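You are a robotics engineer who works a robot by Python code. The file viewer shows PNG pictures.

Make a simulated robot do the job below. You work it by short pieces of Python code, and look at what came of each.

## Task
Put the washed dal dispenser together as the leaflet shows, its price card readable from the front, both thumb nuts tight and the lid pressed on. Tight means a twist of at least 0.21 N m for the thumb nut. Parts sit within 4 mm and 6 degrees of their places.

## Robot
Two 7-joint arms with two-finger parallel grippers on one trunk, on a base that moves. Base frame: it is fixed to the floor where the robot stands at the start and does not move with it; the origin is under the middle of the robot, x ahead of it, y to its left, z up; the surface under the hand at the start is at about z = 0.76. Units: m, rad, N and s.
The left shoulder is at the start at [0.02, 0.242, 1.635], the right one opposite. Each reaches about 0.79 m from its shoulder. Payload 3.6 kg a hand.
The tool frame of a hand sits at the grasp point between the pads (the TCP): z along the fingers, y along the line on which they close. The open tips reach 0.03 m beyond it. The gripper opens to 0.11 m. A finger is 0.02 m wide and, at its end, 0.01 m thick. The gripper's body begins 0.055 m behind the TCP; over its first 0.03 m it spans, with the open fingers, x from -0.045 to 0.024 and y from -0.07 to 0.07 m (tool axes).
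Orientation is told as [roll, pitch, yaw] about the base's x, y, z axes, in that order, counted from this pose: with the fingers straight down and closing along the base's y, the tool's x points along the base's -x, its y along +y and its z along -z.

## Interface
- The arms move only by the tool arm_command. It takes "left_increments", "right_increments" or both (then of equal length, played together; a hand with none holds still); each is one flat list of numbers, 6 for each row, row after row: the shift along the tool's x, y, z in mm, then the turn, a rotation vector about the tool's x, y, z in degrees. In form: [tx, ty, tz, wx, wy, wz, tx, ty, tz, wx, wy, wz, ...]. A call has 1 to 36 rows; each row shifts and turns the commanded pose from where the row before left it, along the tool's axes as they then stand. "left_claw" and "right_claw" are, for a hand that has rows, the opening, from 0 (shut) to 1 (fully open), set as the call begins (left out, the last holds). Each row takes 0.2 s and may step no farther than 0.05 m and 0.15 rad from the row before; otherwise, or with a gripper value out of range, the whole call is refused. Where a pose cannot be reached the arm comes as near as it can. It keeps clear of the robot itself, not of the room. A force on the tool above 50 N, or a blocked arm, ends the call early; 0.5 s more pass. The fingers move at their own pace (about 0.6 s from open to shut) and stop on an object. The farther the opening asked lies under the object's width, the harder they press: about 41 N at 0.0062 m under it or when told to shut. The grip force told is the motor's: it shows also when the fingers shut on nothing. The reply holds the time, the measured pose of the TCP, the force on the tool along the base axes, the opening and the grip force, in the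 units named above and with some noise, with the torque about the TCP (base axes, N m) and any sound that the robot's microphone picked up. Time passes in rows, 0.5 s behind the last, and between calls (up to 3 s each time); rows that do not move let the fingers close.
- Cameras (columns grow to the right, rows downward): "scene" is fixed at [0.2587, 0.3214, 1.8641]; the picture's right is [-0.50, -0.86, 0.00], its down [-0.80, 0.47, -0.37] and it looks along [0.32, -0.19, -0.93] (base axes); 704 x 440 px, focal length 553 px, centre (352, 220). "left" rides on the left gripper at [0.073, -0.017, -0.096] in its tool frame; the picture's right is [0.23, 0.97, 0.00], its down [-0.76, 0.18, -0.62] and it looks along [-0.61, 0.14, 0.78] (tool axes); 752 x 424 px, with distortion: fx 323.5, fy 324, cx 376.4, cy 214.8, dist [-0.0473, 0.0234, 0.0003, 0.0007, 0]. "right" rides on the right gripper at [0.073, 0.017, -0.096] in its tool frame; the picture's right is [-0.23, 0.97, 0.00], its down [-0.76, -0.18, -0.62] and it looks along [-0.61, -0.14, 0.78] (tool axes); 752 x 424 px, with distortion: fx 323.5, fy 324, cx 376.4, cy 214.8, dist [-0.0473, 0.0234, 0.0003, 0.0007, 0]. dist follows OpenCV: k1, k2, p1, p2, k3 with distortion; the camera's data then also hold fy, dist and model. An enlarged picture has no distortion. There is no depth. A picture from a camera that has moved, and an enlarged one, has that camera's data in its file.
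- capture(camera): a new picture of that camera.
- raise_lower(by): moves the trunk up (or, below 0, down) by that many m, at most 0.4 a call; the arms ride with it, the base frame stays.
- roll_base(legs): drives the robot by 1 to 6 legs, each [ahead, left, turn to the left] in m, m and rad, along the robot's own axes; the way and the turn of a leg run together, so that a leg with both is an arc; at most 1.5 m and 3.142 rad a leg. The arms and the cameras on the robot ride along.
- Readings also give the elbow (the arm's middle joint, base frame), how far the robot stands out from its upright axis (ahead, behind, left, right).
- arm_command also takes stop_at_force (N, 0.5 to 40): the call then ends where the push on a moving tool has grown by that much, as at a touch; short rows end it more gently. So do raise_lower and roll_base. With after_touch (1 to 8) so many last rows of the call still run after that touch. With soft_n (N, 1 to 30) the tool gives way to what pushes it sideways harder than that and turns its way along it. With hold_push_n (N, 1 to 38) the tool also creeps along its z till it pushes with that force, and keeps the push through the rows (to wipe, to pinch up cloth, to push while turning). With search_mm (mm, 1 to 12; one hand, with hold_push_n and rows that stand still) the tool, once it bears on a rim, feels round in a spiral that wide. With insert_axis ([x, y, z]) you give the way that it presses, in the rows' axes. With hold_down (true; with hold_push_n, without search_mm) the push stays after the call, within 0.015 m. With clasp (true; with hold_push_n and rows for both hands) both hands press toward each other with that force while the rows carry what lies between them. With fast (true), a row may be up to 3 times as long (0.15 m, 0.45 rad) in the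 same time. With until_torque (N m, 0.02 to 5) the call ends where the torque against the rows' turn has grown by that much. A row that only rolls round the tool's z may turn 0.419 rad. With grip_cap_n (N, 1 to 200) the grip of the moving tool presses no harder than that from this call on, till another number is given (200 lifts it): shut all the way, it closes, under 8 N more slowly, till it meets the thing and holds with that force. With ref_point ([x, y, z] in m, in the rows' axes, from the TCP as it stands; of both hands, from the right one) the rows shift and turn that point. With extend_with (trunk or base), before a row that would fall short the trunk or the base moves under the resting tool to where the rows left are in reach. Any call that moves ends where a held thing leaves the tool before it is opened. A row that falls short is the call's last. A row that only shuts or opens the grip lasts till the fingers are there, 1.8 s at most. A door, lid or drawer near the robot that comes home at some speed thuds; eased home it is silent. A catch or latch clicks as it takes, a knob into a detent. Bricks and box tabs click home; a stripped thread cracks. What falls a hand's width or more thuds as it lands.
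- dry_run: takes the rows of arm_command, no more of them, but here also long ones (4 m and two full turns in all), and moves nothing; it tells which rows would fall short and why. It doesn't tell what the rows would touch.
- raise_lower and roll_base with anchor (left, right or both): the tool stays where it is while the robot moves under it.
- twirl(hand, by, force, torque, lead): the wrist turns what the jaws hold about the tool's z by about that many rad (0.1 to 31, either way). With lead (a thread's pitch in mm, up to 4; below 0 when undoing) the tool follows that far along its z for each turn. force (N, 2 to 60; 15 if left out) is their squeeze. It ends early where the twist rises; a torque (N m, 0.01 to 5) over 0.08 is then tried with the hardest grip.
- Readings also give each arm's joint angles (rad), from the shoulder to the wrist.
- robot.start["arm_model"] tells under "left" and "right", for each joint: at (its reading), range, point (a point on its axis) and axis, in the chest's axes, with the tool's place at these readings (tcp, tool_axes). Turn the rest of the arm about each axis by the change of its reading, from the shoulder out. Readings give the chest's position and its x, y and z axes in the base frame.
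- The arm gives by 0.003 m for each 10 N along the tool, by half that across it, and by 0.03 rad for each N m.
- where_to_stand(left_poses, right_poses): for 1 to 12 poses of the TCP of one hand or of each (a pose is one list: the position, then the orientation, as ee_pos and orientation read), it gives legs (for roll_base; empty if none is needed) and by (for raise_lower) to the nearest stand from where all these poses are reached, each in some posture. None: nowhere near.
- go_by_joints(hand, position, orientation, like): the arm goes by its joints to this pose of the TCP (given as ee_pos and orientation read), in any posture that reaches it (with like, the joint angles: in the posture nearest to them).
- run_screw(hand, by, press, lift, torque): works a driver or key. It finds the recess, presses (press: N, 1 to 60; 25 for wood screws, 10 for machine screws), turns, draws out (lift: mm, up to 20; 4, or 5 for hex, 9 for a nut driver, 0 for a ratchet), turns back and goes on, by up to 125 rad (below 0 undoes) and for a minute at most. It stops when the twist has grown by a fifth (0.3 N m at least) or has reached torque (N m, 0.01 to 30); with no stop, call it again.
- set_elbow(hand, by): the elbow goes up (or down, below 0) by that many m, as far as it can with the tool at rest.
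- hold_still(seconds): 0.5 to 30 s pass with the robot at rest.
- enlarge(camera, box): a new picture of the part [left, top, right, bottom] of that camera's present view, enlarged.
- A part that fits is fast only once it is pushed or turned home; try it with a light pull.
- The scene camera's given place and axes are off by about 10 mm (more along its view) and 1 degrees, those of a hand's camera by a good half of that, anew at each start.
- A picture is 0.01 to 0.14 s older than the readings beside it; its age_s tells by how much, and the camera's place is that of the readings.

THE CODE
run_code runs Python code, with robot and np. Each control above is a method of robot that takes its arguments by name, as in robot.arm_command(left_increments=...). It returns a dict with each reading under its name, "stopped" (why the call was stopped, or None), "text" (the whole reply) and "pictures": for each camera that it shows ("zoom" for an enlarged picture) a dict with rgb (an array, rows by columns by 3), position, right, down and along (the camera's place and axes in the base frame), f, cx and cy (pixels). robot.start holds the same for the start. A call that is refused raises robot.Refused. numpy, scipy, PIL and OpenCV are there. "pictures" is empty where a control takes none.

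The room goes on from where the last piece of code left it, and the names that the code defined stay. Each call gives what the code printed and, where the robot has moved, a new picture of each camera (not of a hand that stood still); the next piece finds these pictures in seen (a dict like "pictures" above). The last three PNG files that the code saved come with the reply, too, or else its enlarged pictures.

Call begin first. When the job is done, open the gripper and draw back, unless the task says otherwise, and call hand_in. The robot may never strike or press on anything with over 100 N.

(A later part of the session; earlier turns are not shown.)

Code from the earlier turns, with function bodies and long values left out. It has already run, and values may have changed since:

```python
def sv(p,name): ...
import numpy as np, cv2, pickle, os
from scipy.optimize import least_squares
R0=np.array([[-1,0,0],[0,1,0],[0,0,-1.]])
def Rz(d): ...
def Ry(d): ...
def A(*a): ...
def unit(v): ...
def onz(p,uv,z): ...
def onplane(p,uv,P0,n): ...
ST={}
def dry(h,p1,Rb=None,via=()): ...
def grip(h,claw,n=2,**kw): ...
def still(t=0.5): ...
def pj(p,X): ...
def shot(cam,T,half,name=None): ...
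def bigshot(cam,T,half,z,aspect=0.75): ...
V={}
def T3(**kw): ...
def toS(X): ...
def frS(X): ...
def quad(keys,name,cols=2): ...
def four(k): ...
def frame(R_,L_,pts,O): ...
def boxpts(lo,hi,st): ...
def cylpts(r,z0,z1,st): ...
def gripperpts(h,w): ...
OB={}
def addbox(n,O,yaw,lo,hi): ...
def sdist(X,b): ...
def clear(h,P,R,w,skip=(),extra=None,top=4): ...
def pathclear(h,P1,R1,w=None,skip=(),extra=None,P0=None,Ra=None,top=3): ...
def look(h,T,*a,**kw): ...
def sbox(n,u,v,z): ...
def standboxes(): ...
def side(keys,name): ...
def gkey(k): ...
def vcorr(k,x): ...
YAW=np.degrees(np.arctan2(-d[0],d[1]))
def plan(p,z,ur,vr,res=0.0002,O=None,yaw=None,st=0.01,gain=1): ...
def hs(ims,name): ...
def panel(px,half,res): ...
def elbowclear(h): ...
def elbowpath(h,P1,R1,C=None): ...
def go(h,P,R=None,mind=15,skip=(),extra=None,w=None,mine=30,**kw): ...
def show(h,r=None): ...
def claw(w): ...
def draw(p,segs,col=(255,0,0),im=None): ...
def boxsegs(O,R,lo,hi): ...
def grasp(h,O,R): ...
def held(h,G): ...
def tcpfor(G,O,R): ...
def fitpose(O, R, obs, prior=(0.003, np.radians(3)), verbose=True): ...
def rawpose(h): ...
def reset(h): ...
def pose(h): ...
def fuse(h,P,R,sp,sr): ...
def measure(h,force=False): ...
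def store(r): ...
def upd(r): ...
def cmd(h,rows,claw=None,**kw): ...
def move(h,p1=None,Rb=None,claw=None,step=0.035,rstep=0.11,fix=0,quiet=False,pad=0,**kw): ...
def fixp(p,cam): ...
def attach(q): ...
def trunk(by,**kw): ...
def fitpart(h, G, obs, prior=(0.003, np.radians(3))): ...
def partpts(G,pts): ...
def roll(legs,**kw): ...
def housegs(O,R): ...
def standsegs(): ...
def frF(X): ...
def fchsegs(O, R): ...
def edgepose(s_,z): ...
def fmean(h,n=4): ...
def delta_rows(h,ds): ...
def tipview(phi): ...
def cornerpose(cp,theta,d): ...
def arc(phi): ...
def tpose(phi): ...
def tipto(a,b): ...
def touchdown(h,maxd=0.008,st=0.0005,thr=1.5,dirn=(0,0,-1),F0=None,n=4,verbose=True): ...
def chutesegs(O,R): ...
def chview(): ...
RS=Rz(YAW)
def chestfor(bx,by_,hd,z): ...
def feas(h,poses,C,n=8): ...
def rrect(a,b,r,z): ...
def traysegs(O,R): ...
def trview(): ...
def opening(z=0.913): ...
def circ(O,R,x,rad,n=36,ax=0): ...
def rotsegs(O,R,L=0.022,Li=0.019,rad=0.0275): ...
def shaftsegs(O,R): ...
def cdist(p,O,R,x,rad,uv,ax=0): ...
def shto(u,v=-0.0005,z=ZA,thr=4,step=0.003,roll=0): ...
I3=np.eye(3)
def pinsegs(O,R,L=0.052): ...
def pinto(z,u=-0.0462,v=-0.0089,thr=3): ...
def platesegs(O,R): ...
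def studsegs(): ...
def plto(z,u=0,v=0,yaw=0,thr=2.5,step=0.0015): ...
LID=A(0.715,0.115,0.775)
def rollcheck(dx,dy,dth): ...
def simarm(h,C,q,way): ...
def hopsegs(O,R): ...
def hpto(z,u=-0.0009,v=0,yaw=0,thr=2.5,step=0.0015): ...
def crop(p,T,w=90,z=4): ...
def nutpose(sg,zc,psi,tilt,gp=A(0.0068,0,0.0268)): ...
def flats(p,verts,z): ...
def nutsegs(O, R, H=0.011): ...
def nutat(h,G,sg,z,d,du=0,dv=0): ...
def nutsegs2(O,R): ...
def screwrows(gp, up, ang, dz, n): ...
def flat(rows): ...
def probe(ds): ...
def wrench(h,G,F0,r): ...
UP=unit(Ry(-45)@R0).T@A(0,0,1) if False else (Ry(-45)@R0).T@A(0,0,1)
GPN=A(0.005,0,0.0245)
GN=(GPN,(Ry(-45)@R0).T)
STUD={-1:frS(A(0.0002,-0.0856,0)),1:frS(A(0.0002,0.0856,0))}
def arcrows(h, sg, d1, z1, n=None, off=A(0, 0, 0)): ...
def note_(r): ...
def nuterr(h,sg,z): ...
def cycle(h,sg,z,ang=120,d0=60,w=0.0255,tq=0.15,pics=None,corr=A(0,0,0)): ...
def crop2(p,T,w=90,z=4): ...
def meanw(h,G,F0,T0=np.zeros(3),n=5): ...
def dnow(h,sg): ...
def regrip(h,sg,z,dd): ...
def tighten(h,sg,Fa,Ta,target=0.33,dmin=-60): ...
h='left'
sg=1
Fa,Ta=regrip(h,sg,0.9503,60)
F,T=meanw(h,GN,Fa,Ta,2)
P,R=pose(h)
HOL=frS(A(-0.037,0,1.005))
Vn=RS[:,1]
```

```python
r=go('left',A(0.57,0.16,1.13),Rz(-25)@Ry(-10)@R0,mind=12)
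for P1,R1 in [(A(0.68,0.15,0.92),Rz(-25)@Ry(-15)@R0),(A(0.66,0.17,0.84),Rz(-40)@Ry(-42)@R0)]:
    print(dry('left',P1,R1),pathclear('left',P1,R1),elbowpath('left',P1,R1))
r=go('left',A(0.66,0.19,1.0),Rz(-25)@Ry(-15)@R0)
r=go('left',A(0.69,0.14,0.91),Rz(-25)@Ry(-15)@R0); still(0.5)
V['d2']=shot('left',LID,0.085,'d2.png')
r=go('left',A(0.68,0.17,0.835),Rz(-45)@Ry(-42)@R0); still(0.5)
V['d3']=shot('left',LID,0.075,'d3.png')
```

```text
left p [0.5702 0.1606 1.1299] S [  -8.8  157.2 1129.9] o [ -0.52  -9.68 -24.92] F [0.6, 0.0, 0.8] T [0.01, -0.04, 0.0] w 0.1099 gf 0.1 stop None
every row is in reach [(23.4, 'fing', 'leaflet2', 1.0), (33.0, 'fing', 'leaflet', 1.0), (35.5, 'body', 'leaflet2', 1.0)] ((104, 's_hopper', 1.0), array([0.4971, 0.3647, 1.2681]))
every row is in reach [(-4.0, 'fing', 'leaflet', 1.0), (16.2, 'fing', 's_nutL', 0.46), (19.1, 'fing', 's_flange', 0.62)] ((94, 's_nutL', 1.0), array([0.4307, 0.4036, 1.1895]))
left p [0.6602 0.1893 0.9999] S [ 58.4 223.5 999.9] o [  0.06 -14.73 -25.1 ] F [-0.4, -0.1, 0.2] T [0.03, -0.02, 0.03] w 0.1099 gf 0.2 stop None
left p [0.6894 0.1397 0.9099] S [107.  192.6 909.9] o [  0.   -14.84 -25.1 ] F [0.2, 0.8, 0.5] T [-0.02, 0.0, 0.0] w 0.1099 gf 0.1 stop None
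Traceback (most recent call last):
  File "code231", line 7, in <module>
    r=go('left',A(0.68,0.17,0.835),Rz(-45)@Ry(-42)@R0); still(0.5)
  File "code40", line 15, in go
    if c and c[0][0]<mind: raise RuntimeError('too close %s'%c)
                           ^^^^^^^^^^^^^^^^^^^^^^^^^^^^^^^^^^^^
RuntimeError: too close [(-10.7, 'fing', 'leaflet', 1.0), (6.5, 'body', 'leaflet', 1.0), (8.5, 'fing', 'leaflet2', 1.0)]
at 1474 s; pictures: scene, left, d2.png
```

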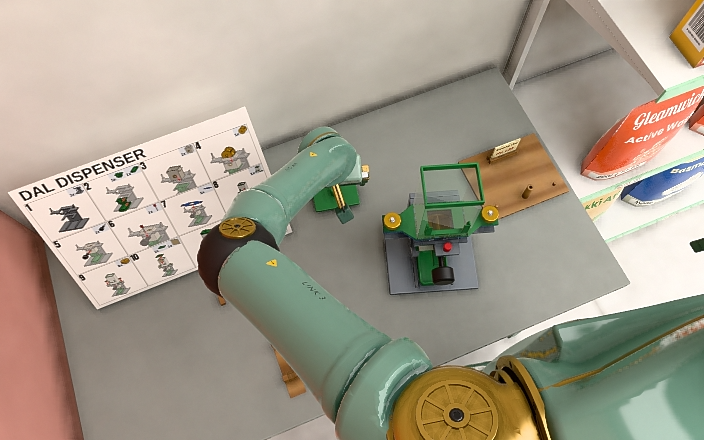

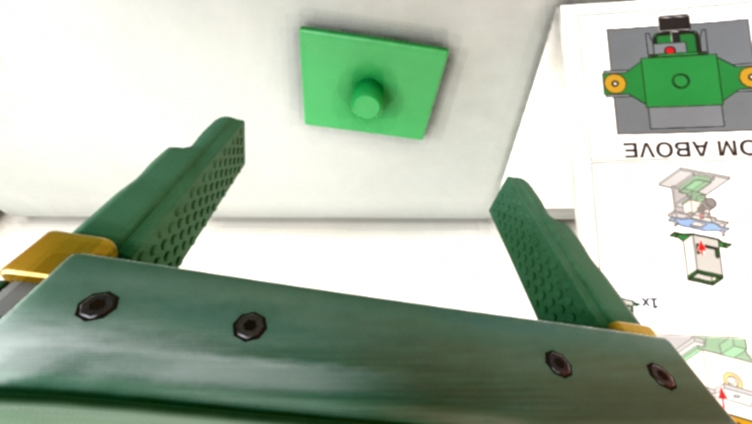

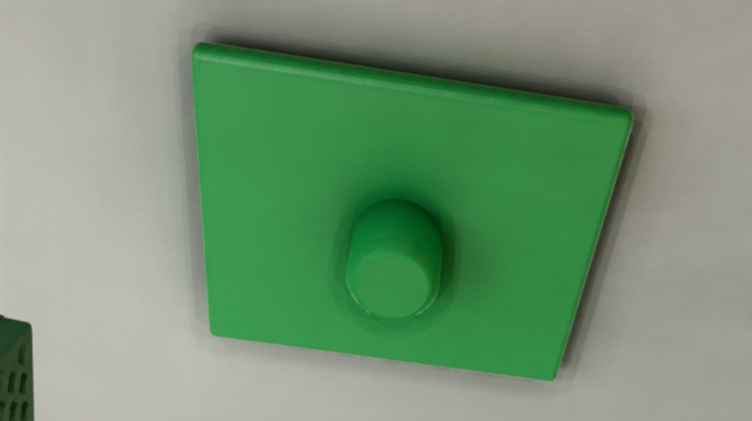

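```python
r=go('left',A(0.62,0.19,1.02),Rz(-40)@Ry(-10)@R0)
r=go('left',A(0.506,0.21,1.10),Rz(-70)@R0); print(ST['left_elbow'])
bx,by_,hd=ST['robot x, y, heading']; print(bx,by_,hd)
rollcheck(0,0.026,25); rollcheck(0.011,0.066,25)
```

```text
left p [0.62   0.1908 1.02  ] S [  22.   206.6 1020. ] o [  0.17 -10.2  -39.94] F [0.7, -0.3, 0.2] T [-0.03, -0.01, -0.02] w 0.1099 gf 0.0 stop None
left p [0.5072 0.2108 1.1009] S [ -87.7  173.4 1100.9] o [  0.11  -0.23 -70.02] F [-0.2, 1.1, -0.9] T [-0.01, -0.01, -0.01] w 0.1099 gf 0.2 stop None
[0.4458, 0.4844, 1.363]
0.1068 0.0515 -0.351
left arm (120, 'lshelf', np.float64(1.0)) hand (116.5, 'fing', 's_hopper') tcp [0.402 0.391 1.101] elbow [0.229 0.612 1.365]
right arm (83, 'shelf', np.float64(1.0)) hand (63.6, 'body', 'shelf') tcp [ 0.393 -0.242  0.961] elbow [ 0.19  -0.455  1.266]
left arm (115, 'lshelf', np.float64(1.0)) hand (116.5, 'fing', 's_hopper') tcp [0.413 0.431 1.101] elbow [0.24  0.652 1.365]
right arm (100, 'shelf', np.float64(1.0)) hand (999,) tcp [ 0.404 -0.202  0.961] elbow [ 0.201 -0.415  1.266]
at 1477 s; pictures: scene, left
```

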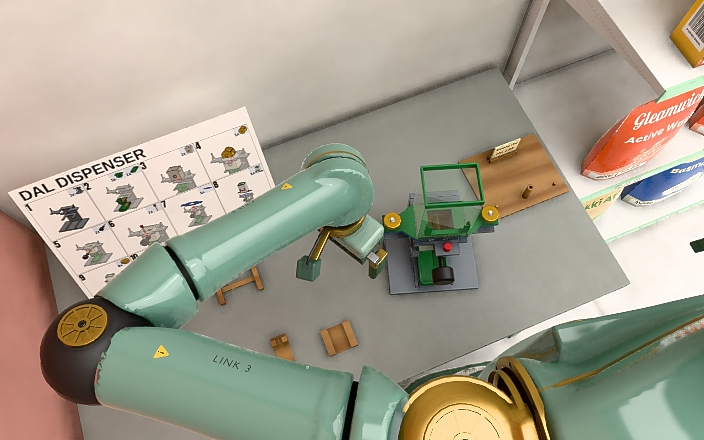

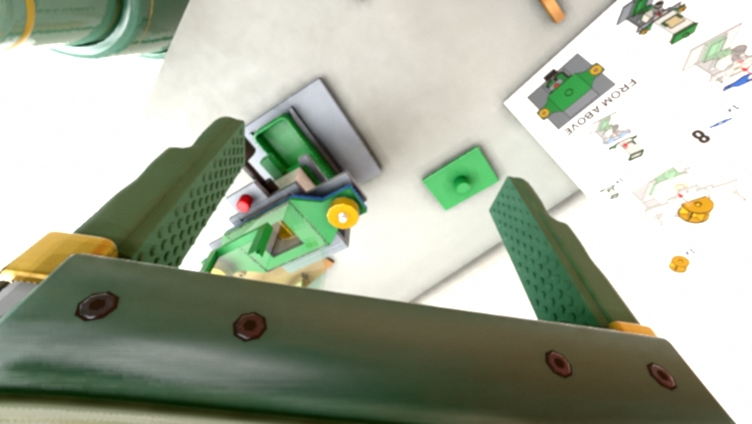

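```python
d1=Rz(-20.1).T@A(0,0.026,0); d2=Rz(4.9).T@A(0.011,0.04,0)
r=roll([[d1[0],d1[1],0],[0,0,np.radians(25)],[d2[0],d2[1],0]])
r=trunk(0.08)
h='right'; sg=-1
P1,R1=nutpose(-1,0.953,YAW+90+0,45,gp=GPN)
r=go('right',P1-R1[:,2]*0.045,R1,claw=claw(0.04)); print(ST['right_elbow'],elbowclear('right'))
V['n9']=shot('scene',STUD[sg]+A(0,0,0.955),0.02); V['n9c']=crop2(V['n9'],STUD[sg]+A(0,0,0.955),80,4)
sv({'rgb':draw(V['n9c'],circ(STUD[sg]+A(0,0,0.9555),I3,0,0.015,12,ax=2))},'a.png')
```

```text
base [0.119, 0.1166, 0.086] stands out [0.381, 0.308, 0.59, 0.611] chest [0.1308, 0.1148, 1.3779] L [0.412, 0.4288, 1.1013] [0.2428, 0.651, 1.3641] (114, 'lshelf') R [0.4025, -0.2042, 0.9609] [0.1992, -0.4145, 1.2671] (100, 'shelf') None
trunk [0.1226, 0.1155, 1.458] L [0.4122, 0.4305, 1.1801] [0.2264, 0.65, 1.4159] (106, 'lshelf') R [0.4034, -0.2032, 1.0403] [0.206, -0.4163, 1.3489] (100, 'shelf') None
right p [ 0.4471 -0.1     1.0056] S [  -0.4 -131.  1005.6] o [ -0.29 -44.98  63.2 ] F [0.3, 0.1, 1.0] T [-0.01, 0.01, 0.0] w 0.04 gf 0.0 stop None
[0.2295, -0.3914, 1.3131] (91, 'shelf')
at 1484 s; pictures: scene, right, left, a.png
```

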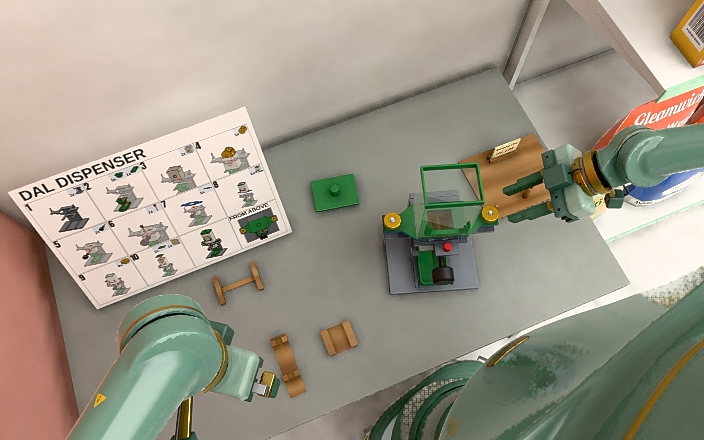

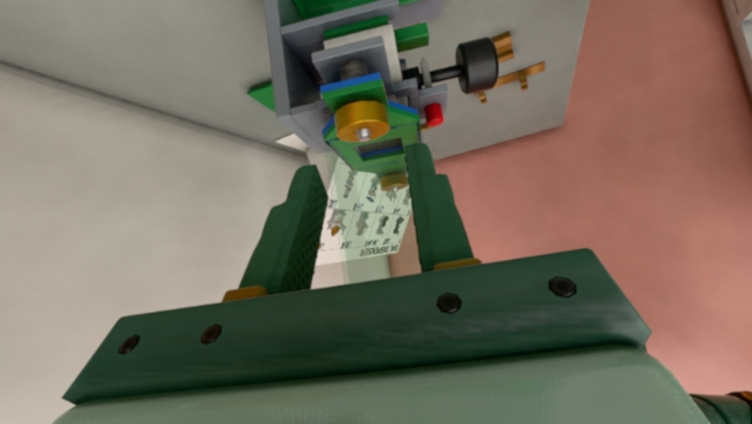

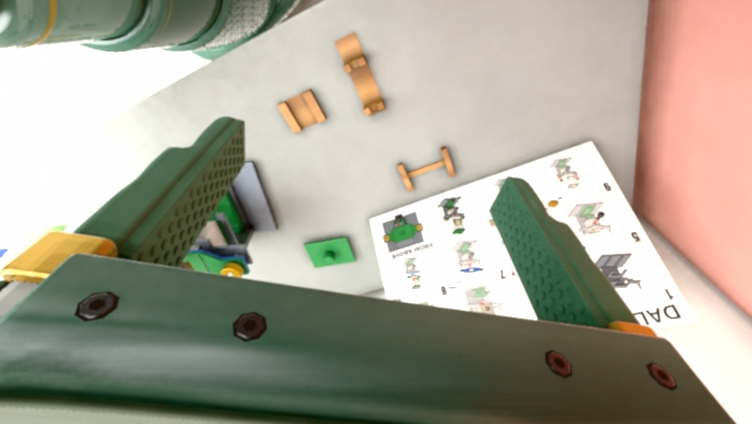

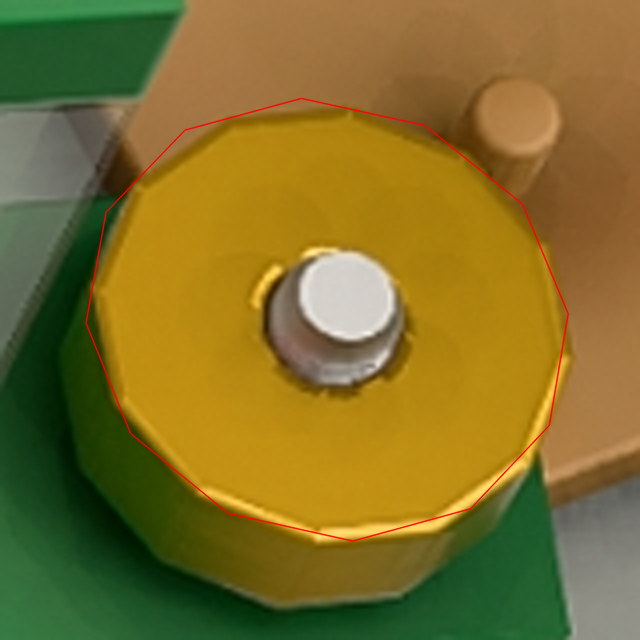

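```python
c,rad,m=flats(V['n9c'],[(351,107),(464,150),(546,240),(571,357),(533,465),(438,530),(319,541),(205,496),(120,403),(96,287),(138,186),(232,120)],0.9555)
dd=(m+15-(YAW+90))%30; print(m,dd)
r=move(h,P1,R1,step=0.01)
Fa,Ta=regrip(h,sg,0.9503,dd)
for k in range(12):
    r=cmd(h,screwrows(GPN,UP,-2,0,1))
    F,T=meanw(h,GN,Fa,Ta,3); print('d %.1f'%dnow(h,sg),(F@RS).round(1),'Tz %.3f'%T[2],ST[h+'_grip_width'],ST[h+'_grasp_force'])
    if T[2]>0.35: break
r=cmd(h,[[0]*6]*4,claw(0.04)); reset(h)
P,R=pose(h)
r=move(h,P-R[:,2]*0.04,R,step=0.01)
V['n13']=crop2(shot('scene',STUD[sg]+A(0,0,0.955),0.02),STUD[sg]+A(0,0,0.955),80,4)
hs([V['n9c']['rgb'],V['n13']['rgb']],'a.png'); print([k for k in ST.keys()][40:])
```

```text
-9.97736275695802 1.9691571964341676
right p [ 0.4619 -0.0715  0.9737] S [ -0.1 -98.8 973.7] o [ -0.17 -44.98  63.2 ] F [0.0, 0.0, -0.7] T [0.02, -0.01, -0.01] w 0.04 gf 0.0 stop None
right p [ 0.4618 -0.0728  0.9714] S [   0.4 -100.   971.4] o [ -0.17 -45.15  65.03] F [-0.6, 0.1, 1.2] T [0.0, 0.02, 0.06] w 0.0279 gf 40.2 stop None
   > right_mean force: [-0.11, 0.14, 0.81]
[-1.1 -0.2  1.6] [-0.049 -0.043  0.032]
d 0.2 [ 2.8 -1.3  0.3] Tz 0.578 0.028 40.6
right p [ 0.4489 -0.0993  1.0001] S [   0.8 -129.5 1000.1] o [  0.06 -45.21  62.91] F [-0.1, 1.4, -0.8] T [0.0, -0.01, 0.03] w 0.0398 gf 0.0 stop None
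['stopped in row 16 (left hand)']
at 1498 s; pictures: scene, right, a.png
```

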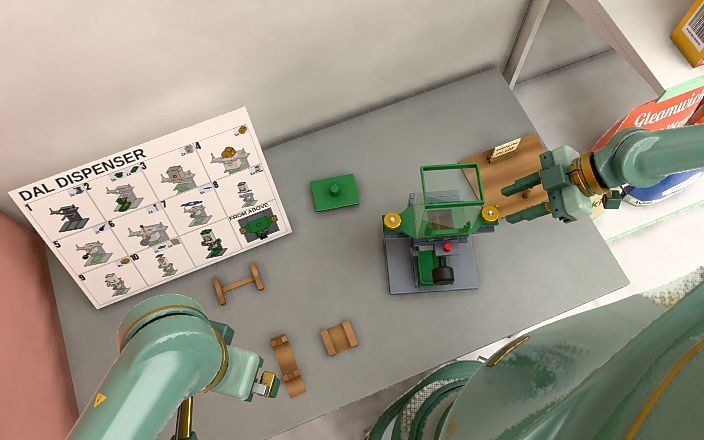

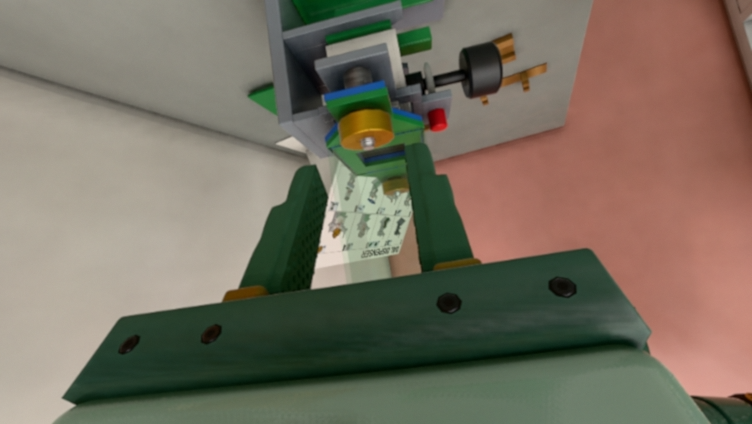

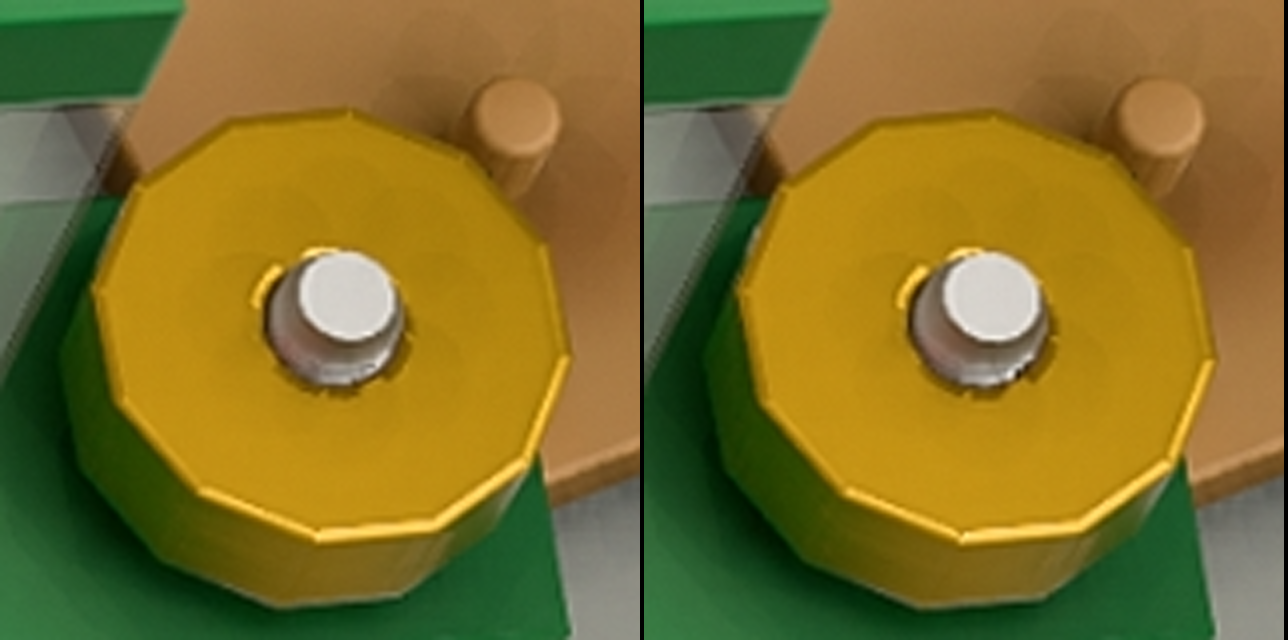

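```python
CARD=A(0.608,-0.2433,0.8234)
r=go('right',A(0.49,-0.19,1.03),Rz(5)@Ry(-20)@R0,claw=claw(0.075)); print(ST['right_elbow'],elbowclear('right'))
r=trunk(-0.08)
r=go('right',A(0.565,-0.235,0.865),Rz(-8.4)@Ry(-25)@R0,mine=25); print(ST['right_elbow'],elbowclear('right')); still(0.5)
V['e1']=shot('right',CARD+A(0,0,-0.025),0.06,'e1.png')
r=go('right',A(0.64,-0.25,0.875),Rz(-8.4)@R0,mine=25); print(ST['right_elbow'],elbowclear('right')); still(0.5)
V['e2']=shot('right',CARD+A(0,0,-0.012),0.05,'e2.png')
```

```text
right p [ 0.4907 -0.1893  1.0299] S [  79.  -190.8 1029.9] o [  0.23 -20.23   4.76] F [-0.1, -0.1, -1.1] T [-0.01, -0.04, 0.0] w 0.075 gf 0.1 stop None
[0.2104, -0.3784, 1.2818] (92, 'shelf')
trunk [0.1303, 0.1161, 1.3778] L [0.4136, 0.4302, 1.1026] [0.2217, 0.6523, 1.3185] (112, 'lshelf') R [0.4893, -0.1885, 0.9513] [0.2182, -0.3827, 1.2055] (89, 'shelf') None
right p [ 0.5652 -0.2361  0.865 ] S [ 166.6 -198.7  865. ] o [ -0.29 -24.69  -8.31] F [-0.3, 0.2, 0.0] T [0.01, 0.02, -0.01] w 0.075 gf 0.0 stop None
[0.2414, -0.3311, 1.1486] (68, 'shelf')
right p [ 0.6396 -0.2495  0.8747] S [ 238.9 -176.9  874.7] o [ 0.57  0.11 -8.25] F [-1.0, -0.3, -0.4] T [-0.04, -0.02, 0.0] w 0.075 gf 0.1 stop None
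[0.3719, -0.2488, 1.1719] (77, 'shelf')
at 1505 s; pictures: scene, right, left, e1.png, e2.png
```

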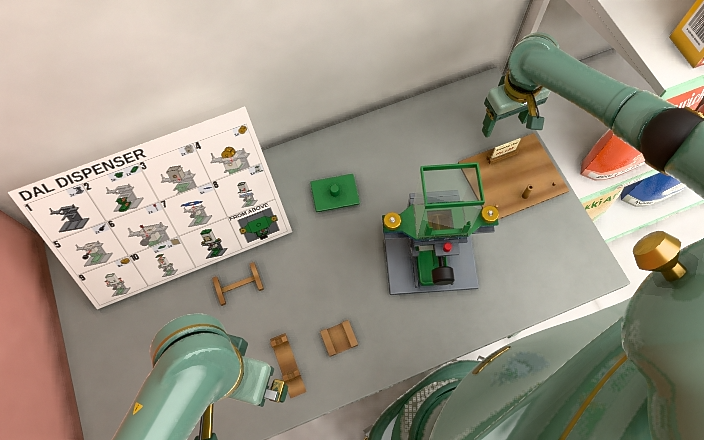

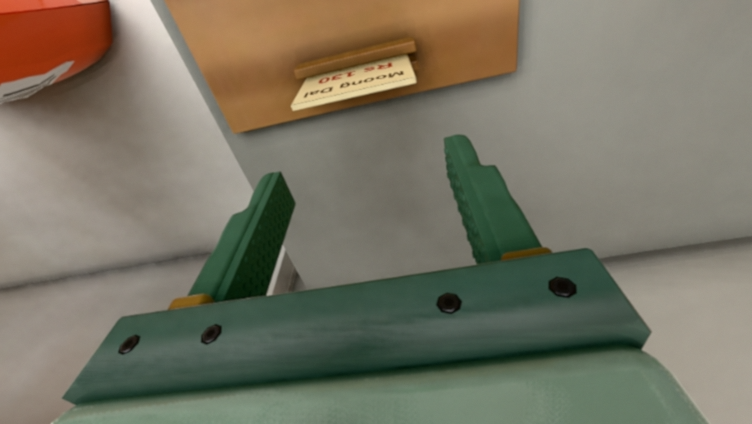

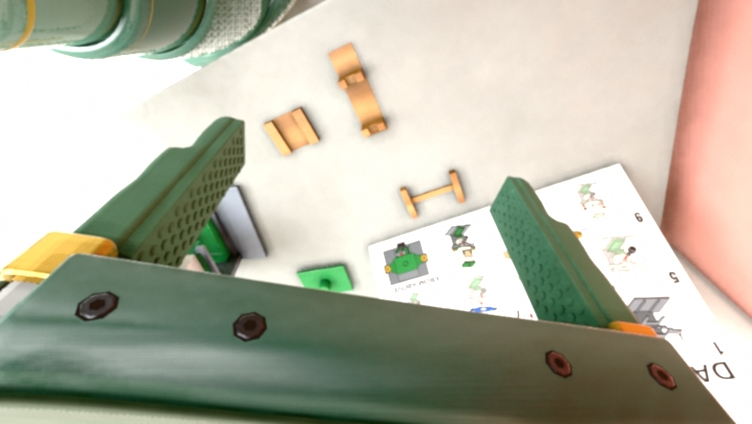

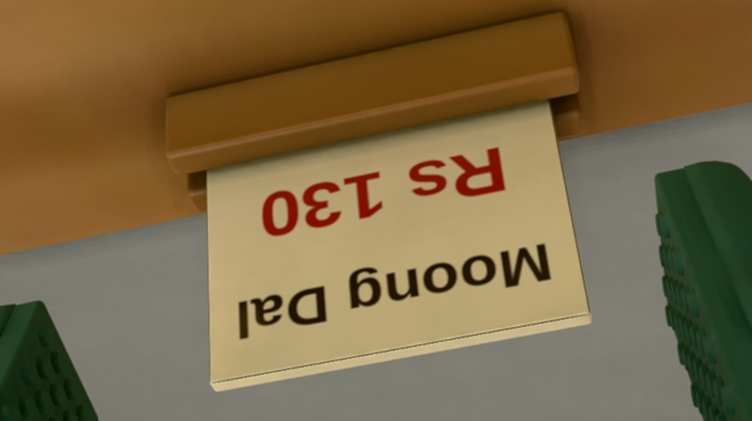

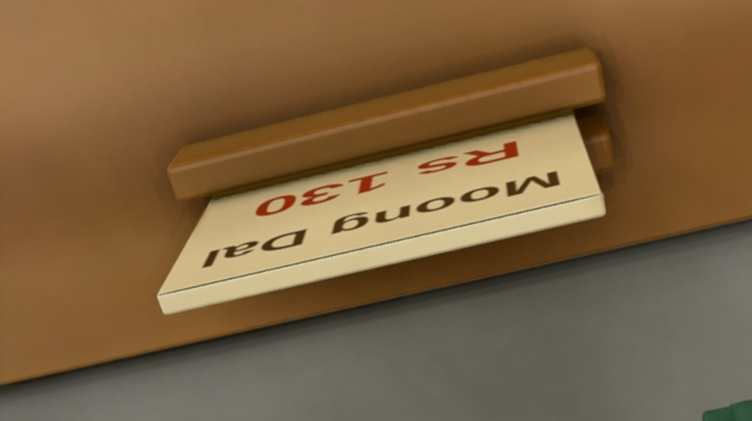

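```python
fr=T3(e1=(211,383),e2=(157,295)); fl=T3(e1=(590,315),e2=(602,194)); br=T3(e1=(215,391),e2=(166,314)); bl=T3(e1=(591,324),e2=(605,215))
for a in (fr,fl,br,bl): print(a)
d=fl[0]-fr[0]+bl[0]-br[0]; cy=np.degrees(np.arctan2(d[1],d[0]))-90; CT=(fr[0]+fl[0]+br[0]+bl[0])/4
print(cy,CT,np.linalg.norm(d)/2,((br[0]+bl[0]-fr[0]-fl[0])/2)@Rz(cy))
def rayof(p,uv): return unit(onz(p,uv,0.7)-p['position'])
def edge(e1,e2):
    n=[np.cross(rayof(V[k],a),rayof(V[k],b)) for k,(a,b) in (('e1',e1),('e2',e2))]
    d=unit(np.cross(*n)); return d*np.sign(d[2])
for e in [edge(((211,383),(207,170)),((157,295),(212,199))),edge(((590,315),(549,100)),((602,194),(573,114)))]: print(np.degrees(e@Rz(cy)).round(1))
# lean from edges with known side planes
for k,uv,top in [('e1',(207,170),fr[0]),('e2',(212,199),fr[0]),('e1',(549,100),fl[0]),('e2',(573,114),fl[0])]:
    q=onplane(V[k],uv,top,Rz(cy)[:,1]); print(k,((q-top)@Rz(cy)*1000).round(1))
print(T3(e1=(167,152),e2=(168,173)),T3(e1=(576,64),e2=(600,66)))
```

```text
(array([ 0.6035, -0.2717,  0.8252]), array([0.21, 0.21]))
(array([ 0.6124, -0.2135,  0.8254]), array([0.17, 0.17]))
(array([ 0.6061, -0.2721,  0.825 ]), array([0., 0.]))
(array([ 0.615 , -0.2139,  0.8254]), array([0.16, 0.16]))
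-8.717873269171264 [ 0.6093 -0.2428  0.8252] 0.058899448014013464 [ 0.0026 -0.     -0.0001]
[ 0.1 -0.1 57.3]
[-1.3 -0.2 57.3]
e1 [  0.8   0.  -43.4]
e2 [ -0.2   0.  -42.9]
e1 [ -5.5  -0.  -37.5]
e2 [  1.2   0.  -48.6]
(array([ 0.5974, -0.276 ,  0.7818]), array([0.34, 0.34])) (array([ 0.6076, -0.2077,  0.7818]), array([0.23, 0.23]))
at 1505 s; pictures: none, as the robot has not moved
```

```python
CT=A(0.6093,-0.2428,0.8248); CR=Rz(-8.7); Rc_=CR@R0
Pc=CT+CR@A(-0.0052,0,0)+A(0,0,0.0135)
def cardsegs(O,R,H=0.057): return boxsegs(O,R,A(-0.00135,-0.0295,-H),A(0.00135,0.0295,0))
r=move('right',Pc+A(0,0,0.025),Rc_,claw=claw(0.071),fix=1)
r=move('right',Pc,Rc_,step=0.005,stop_at_force=3); assert not r['stopped']
V['e3']=shot('right',CT+A(0,0,-0.015),0.065)
V['e3s']=shot('scene',CT+A(0,0,-0.01),0.06)
hs([draw(V[k],cardsegs(CT,CR)) for k in ('e3','e3s')],'a.png'); print(elbowclear('right'))
```

```text
right p [ 0.6041 -0.2425  0.8631] S [ 204.1 -186.7  863.1] o [-0.23  0.29 -8.82] F [0.3, -0.9, 0.5] T [-0.01, 0.0, 0.0] w 0.0707 gf 0.0 stop None
right p [ 0.6041 -0.2419  0.8381] S [ 203.9 -186.3  838.1] o [-0.23  0.29 -8.82] F [-0.3, 0.7, -0.1] T [0.04, -0.02, 0.01] w 0.0707 gf 0.1 stop None
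(74, 'shelf')
at 1508 s; pictures: scene, right, a.png
```

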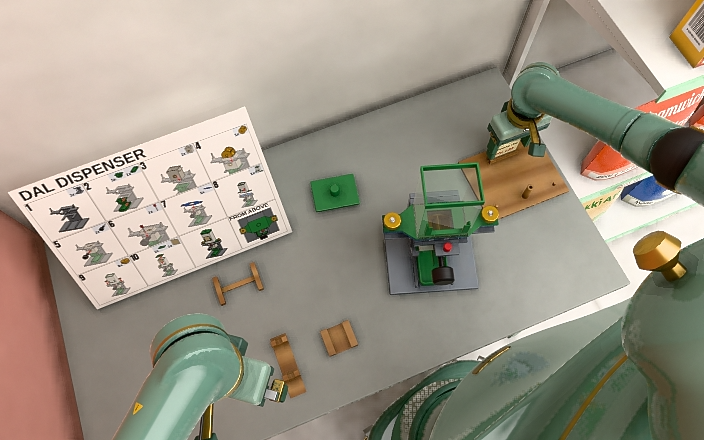

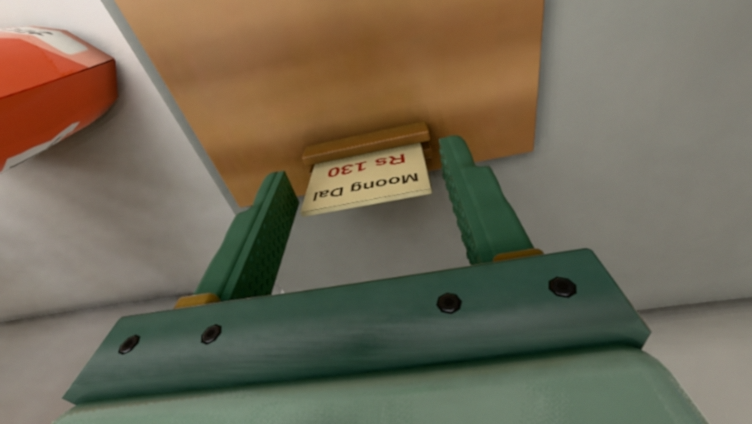

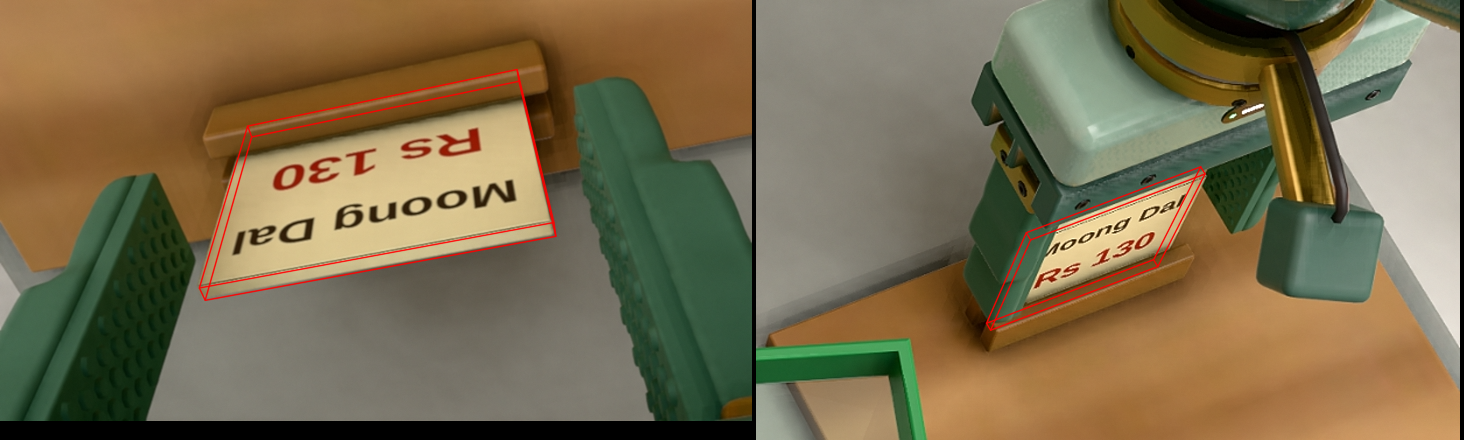

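```python
F0r=fmean('right',3)
r=grip('right',claw(0.054),4); assert r['right_grasp_force']>10
P,R=pose('right'); O=CT-R[:,1]*((CT-P)@R[:,1])
Gc=grasp('right',O,CR); print(Gc[0])
r=move('right',P+A(0,0,0.035),R,step=0.004,stop_at_force=4); still(0.5)
O_,R_=held('right',Gc)
V['e4']=shot('right',O_+A(0,0,-0.028),0.06)
hs([V['e4']['rgb'],draw(V['e4'],cardsegs(O_,R_))],'a.png')
```

```text
right p [ 0.6042 -0.2418  0.8378] S [ 203.9 -186.1  837.8] o [-0.4  -0.34 -8.88] F [0.0, -0.6, 0.1] T [-0.01, 0.03, 0.0] w 0.0587 gf 31.9 stop None
   > right_mean force: [0.16, -0.14, 0.16]
[-0.0052 -0.      0.013 ]
right p [ 0.6043 -0.2418  0.8728] S [ 204.  -186.1  872.8] o [-0.4  -0.29 -8.88] F [-0.2, 0.2, -0.1] T [-0.01, 0.01, 0.01] w 0.0587 gf 31.5 stop None
at 1513 s; pictures: scene, right, a.png
```

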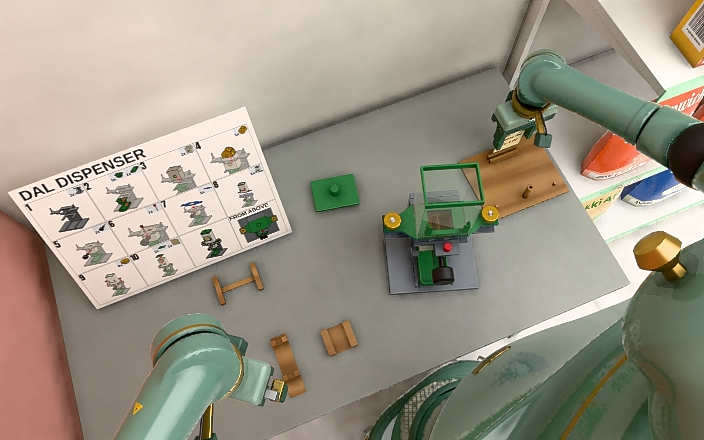

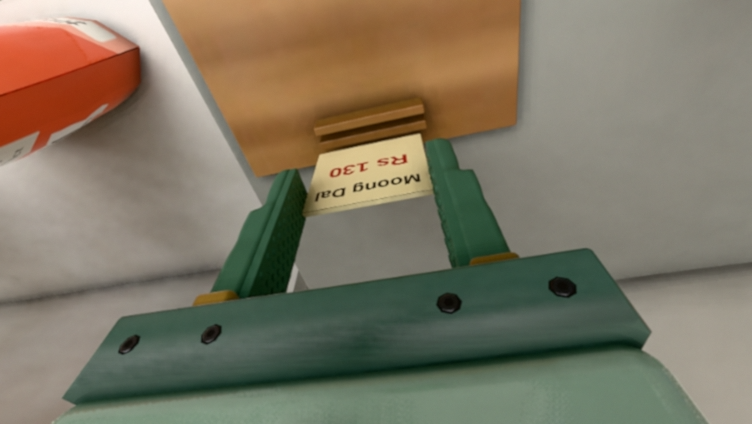

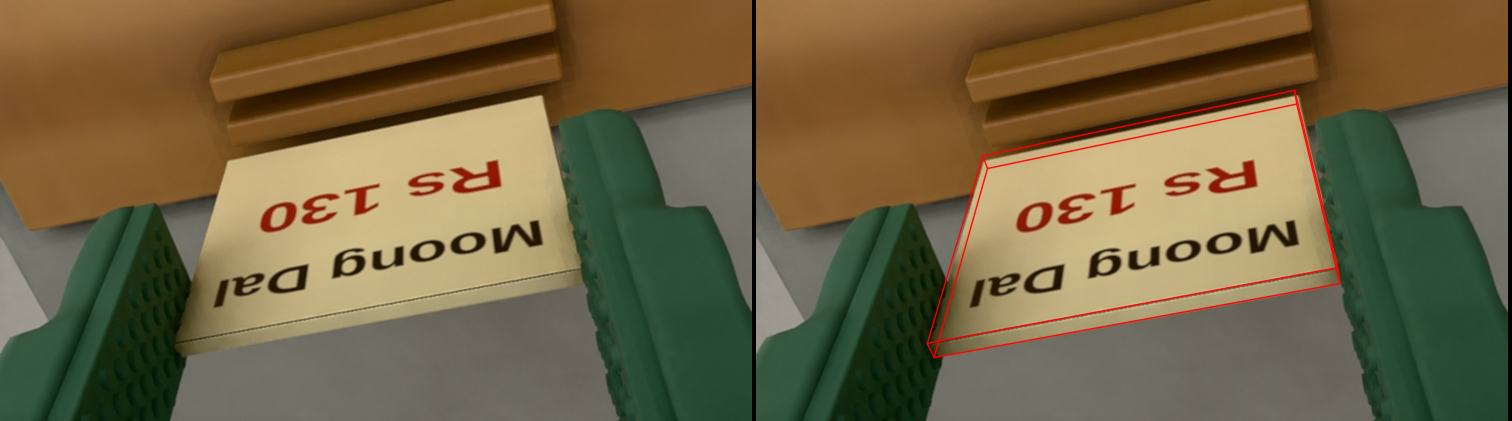

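```python
def f(x):
    R2=R_@Ry(x[1]); O2=O_+R_@A(x[2],x[3],0)/1000
    L=[(-0.00135,-0.0295,-x[0]/1000),(-0.00135,0.0295,-x[0]/1000),(-0.00135,-0.0295,0),(-0.00135,0.0295,0)]
    return np.r_[(pj(V['e4'],np.array(L)@R2.T+O2)-np.array([(228,161),(542,95),(176,343),(580,268)])).ravel(),x[1]/1.0,x[2]/1,x[3]/1]
so=least_squares(f,[57,0,0,0]); print(so.x,so.fun.round(1)); CH=so.x[0]/1000
OB.pop('card',None)
exc=partpts(Gc,boxpts(A(-0.0014,-0.0295,-0.056),A(0.0014,0.0295,0),0.01))
r=go('right',A(0.57,-0.22,0.98),Rz(-12)@R0,extra=exc,step=0.02,mind=8,mine=25)
r=trunk(0.10)
print(elbowclear('right'))
r=go('right',frS(A(-0.075,-0.14,1.10)),Rz(YAW)@Ry(-5.5)@R0,extra=exc,step=0.02,mind=8,mine=25); print(ST['right_elbow'],elbowclear('right'))
r=go('right',frS(A(-0.062,0,1.10)),Rz(YAW)@Ry(-5.5)@R0,extra=exc,step=0.02,mind=8,mine=25); print(ST['right_elbow'],elbowclear('right'))
still(0.5)
O_,R_=held('right',Gc)
V['e5']=shot('right',O_+A(0,0,-0.04),0.07)
def holdersegs():
    s=[]
    for sg in (-1,1):
        s+=boxsegs(frS(A(0,0,0)),RS,A(-0.0407,sg*0.026,1.0109),A(-0.0406,sg*0.036,1.011))
        s+=boxsegs(frS(A(0,0,0)),RS,A(-0.0374,sg*0.034,1.0109),A(-0.0327,sg*0.036,1.011))
    s+=boxsegs(frS(A(0,0,0)),RS,A(-0.0327,-0.045,1.0834),A(0.035,0.045,1.0835))
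    return s
sv({'rgb':draw(V['e5'],holdersegs(),col=(0,0,255),im=draw(V['e5'],cardsegs(O_,R_,CH)))},'a.png')
```

```text
[55.7357 -0.3115  0.1276  0.2303] [-0.2 -0.1 -1.   0.3 -2.9  0.8  3.6  0.  -0.3  0.1  0.2]
right p [ 0.5698 -0.2202  0.9805] S [ 163.4 -182.5  980.5] o [  0.06   0.   -11.97] F [0.3, -0.3, -0.3] T [0.01, -0.02, 0.02] w 0.0587 gf 32.3 stop None
   elbow [0.305, -0.3372, 1.1941] predicted [ 0.3052 -0.3353  1.1907] (39, 'shelf')
trunk [0.1219, 0.1159, 1.4779] L [0.4121, 0.4303, 1.2007] [0.2224, 0.646, 1.4118] (104, 'lshelf') R [0.5689, -0.2205, 1.0796] [0.3134, -0.3526, 1.3239] (28, 'shelf') None
(28, 'shelf')
right p [ 0.3771 -0.0746  1.0993] S [ -74.3 -140.  1099.3] o [ -0.06  -5.56 -26.81] F [-0.2, 0.3, 0.6] T [-0.02, 0.01, -0.01] w 0.0587 gf 31.9 stop None
[0.2821, -0.3417, 1.289] (103, 'shelf')
right p [0.4513 0.0455 1.0998] S [ -62.6    0.7 1099.8] o [ -0.06  -5.56 -26.7 ] F [-0.2, -0.8, 0.8] T [0.02, -0.01, 0.0] w 0.0587 gf 31.6 stop None
[0.3566, -0.2207, 1.2546] (121, 'shelf')
at 1522 s; pictures: scene, right, left, a.png
```

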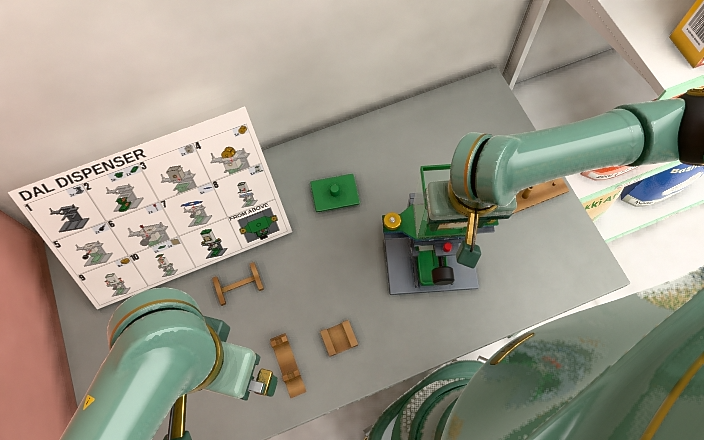

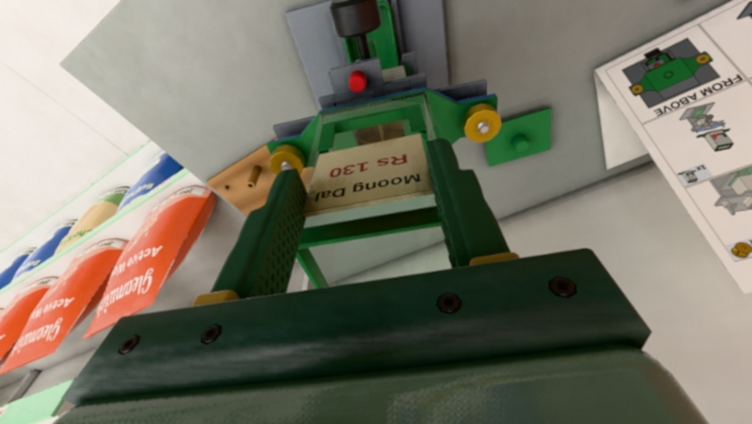

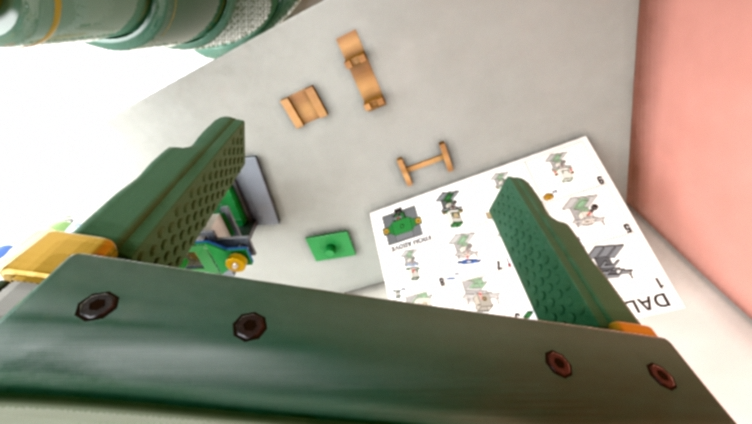

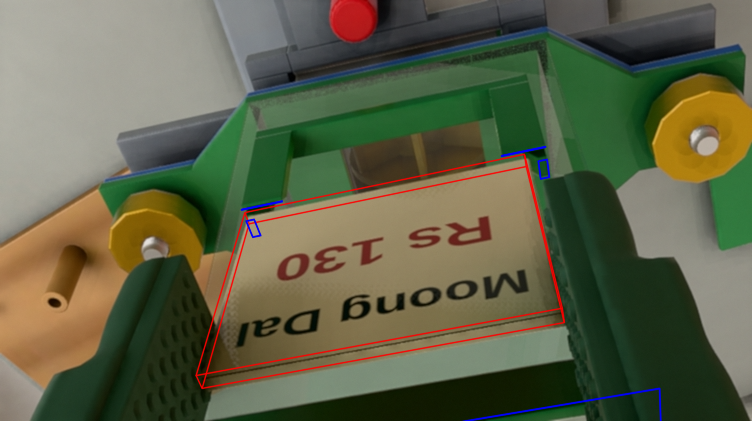

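```python
r=go('left',frS(A(-0.045,0.175,1.065)),Rz(YAW-88)@Ry(-42)@R0,mind=12); print(ST['left_elbow'],elbowclear('left'))
LEAN=5.5
def cardpose(ub,zb,v=0.0,lean=LEAN):
    Rk=RS@Ry(-lean); B=frS(A(ub,v,zb))
    return tcpfor(Gc,B-Rk@A(0.00135,0,-CH),Rk)
def cardbot(): 
    O,R=held('right',Gc); return toS(O+R@A(0.00135,0,-CH))*1000
Pt,Rt=cardpose(-0.037,1.019)
r=move('right',Pt,Rt,step=0.005,stop_at_force=3); print(cardbot())
F0r=fmean('right',4)
d,F=touchdown('right',maxd=0.006,st=0.0006,thr=0.9,dirn=RS[:,0],F0=F0r)
print(cardbot())
O_,R_=held('right',Gc)
V['e6']=shot('left',frS(A(-0.037,0.0,1.04)),0.085); V['e7']=shot('right',O_+A(0,0,-0.045),0.06)
hs([draw(V[k],holdersegs(),col=(0,0,255),im=draw(V[k],cardsegs(O_,R_,CH))) for k in ('e6','e7')],'a.png')
```

```text
left p [0.547  0.1906 1.0654] S [ -43.   173.5 1065.4] o [  -0.17  -42.23 -114.76] F [0.9, 0.2, 0.3] T [0.02, 0.01, -0.02] w 0.1099 gf 0.0 stop None
[0.3477, 0.4331, 1.2794] (114, 'lshelf')
right p [0.462  0.0391 1.0874] S [ -50.1   -0.2 1087.4] o [  0.    -5.33 -27.16] F [-0.1, 0.0, 0.8] T [-0.01, 0.04, -0.01] w 0.0587 gf 32.2 stop None
[ -37.0438   -0.1629 1019.5395]
0.6:[ 0.3 -0.4 -0.1] 1.2:[-0.2  0.1  0.1] 1.8:[-0.  -0.2  0. ] 2.4:[0.  0.2 0.1] 3.0:[-0.8  0.   0. ] 3.6:[-1.4  0.4 -0.1]
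right p [0.4651 0.0374 1.0874] S [ -46.6   -0.3 1087.4] o [  0.    -5.21 -27.22] F [-2.0, 1.1, -0.5] T [0.07, 0.11, -0.06] w 0.0587 gf 32.7 stop None
[ -33.6292   -0.2432 1019.5398]
at 1533 s; pictures: scene, right, left, a.png
```

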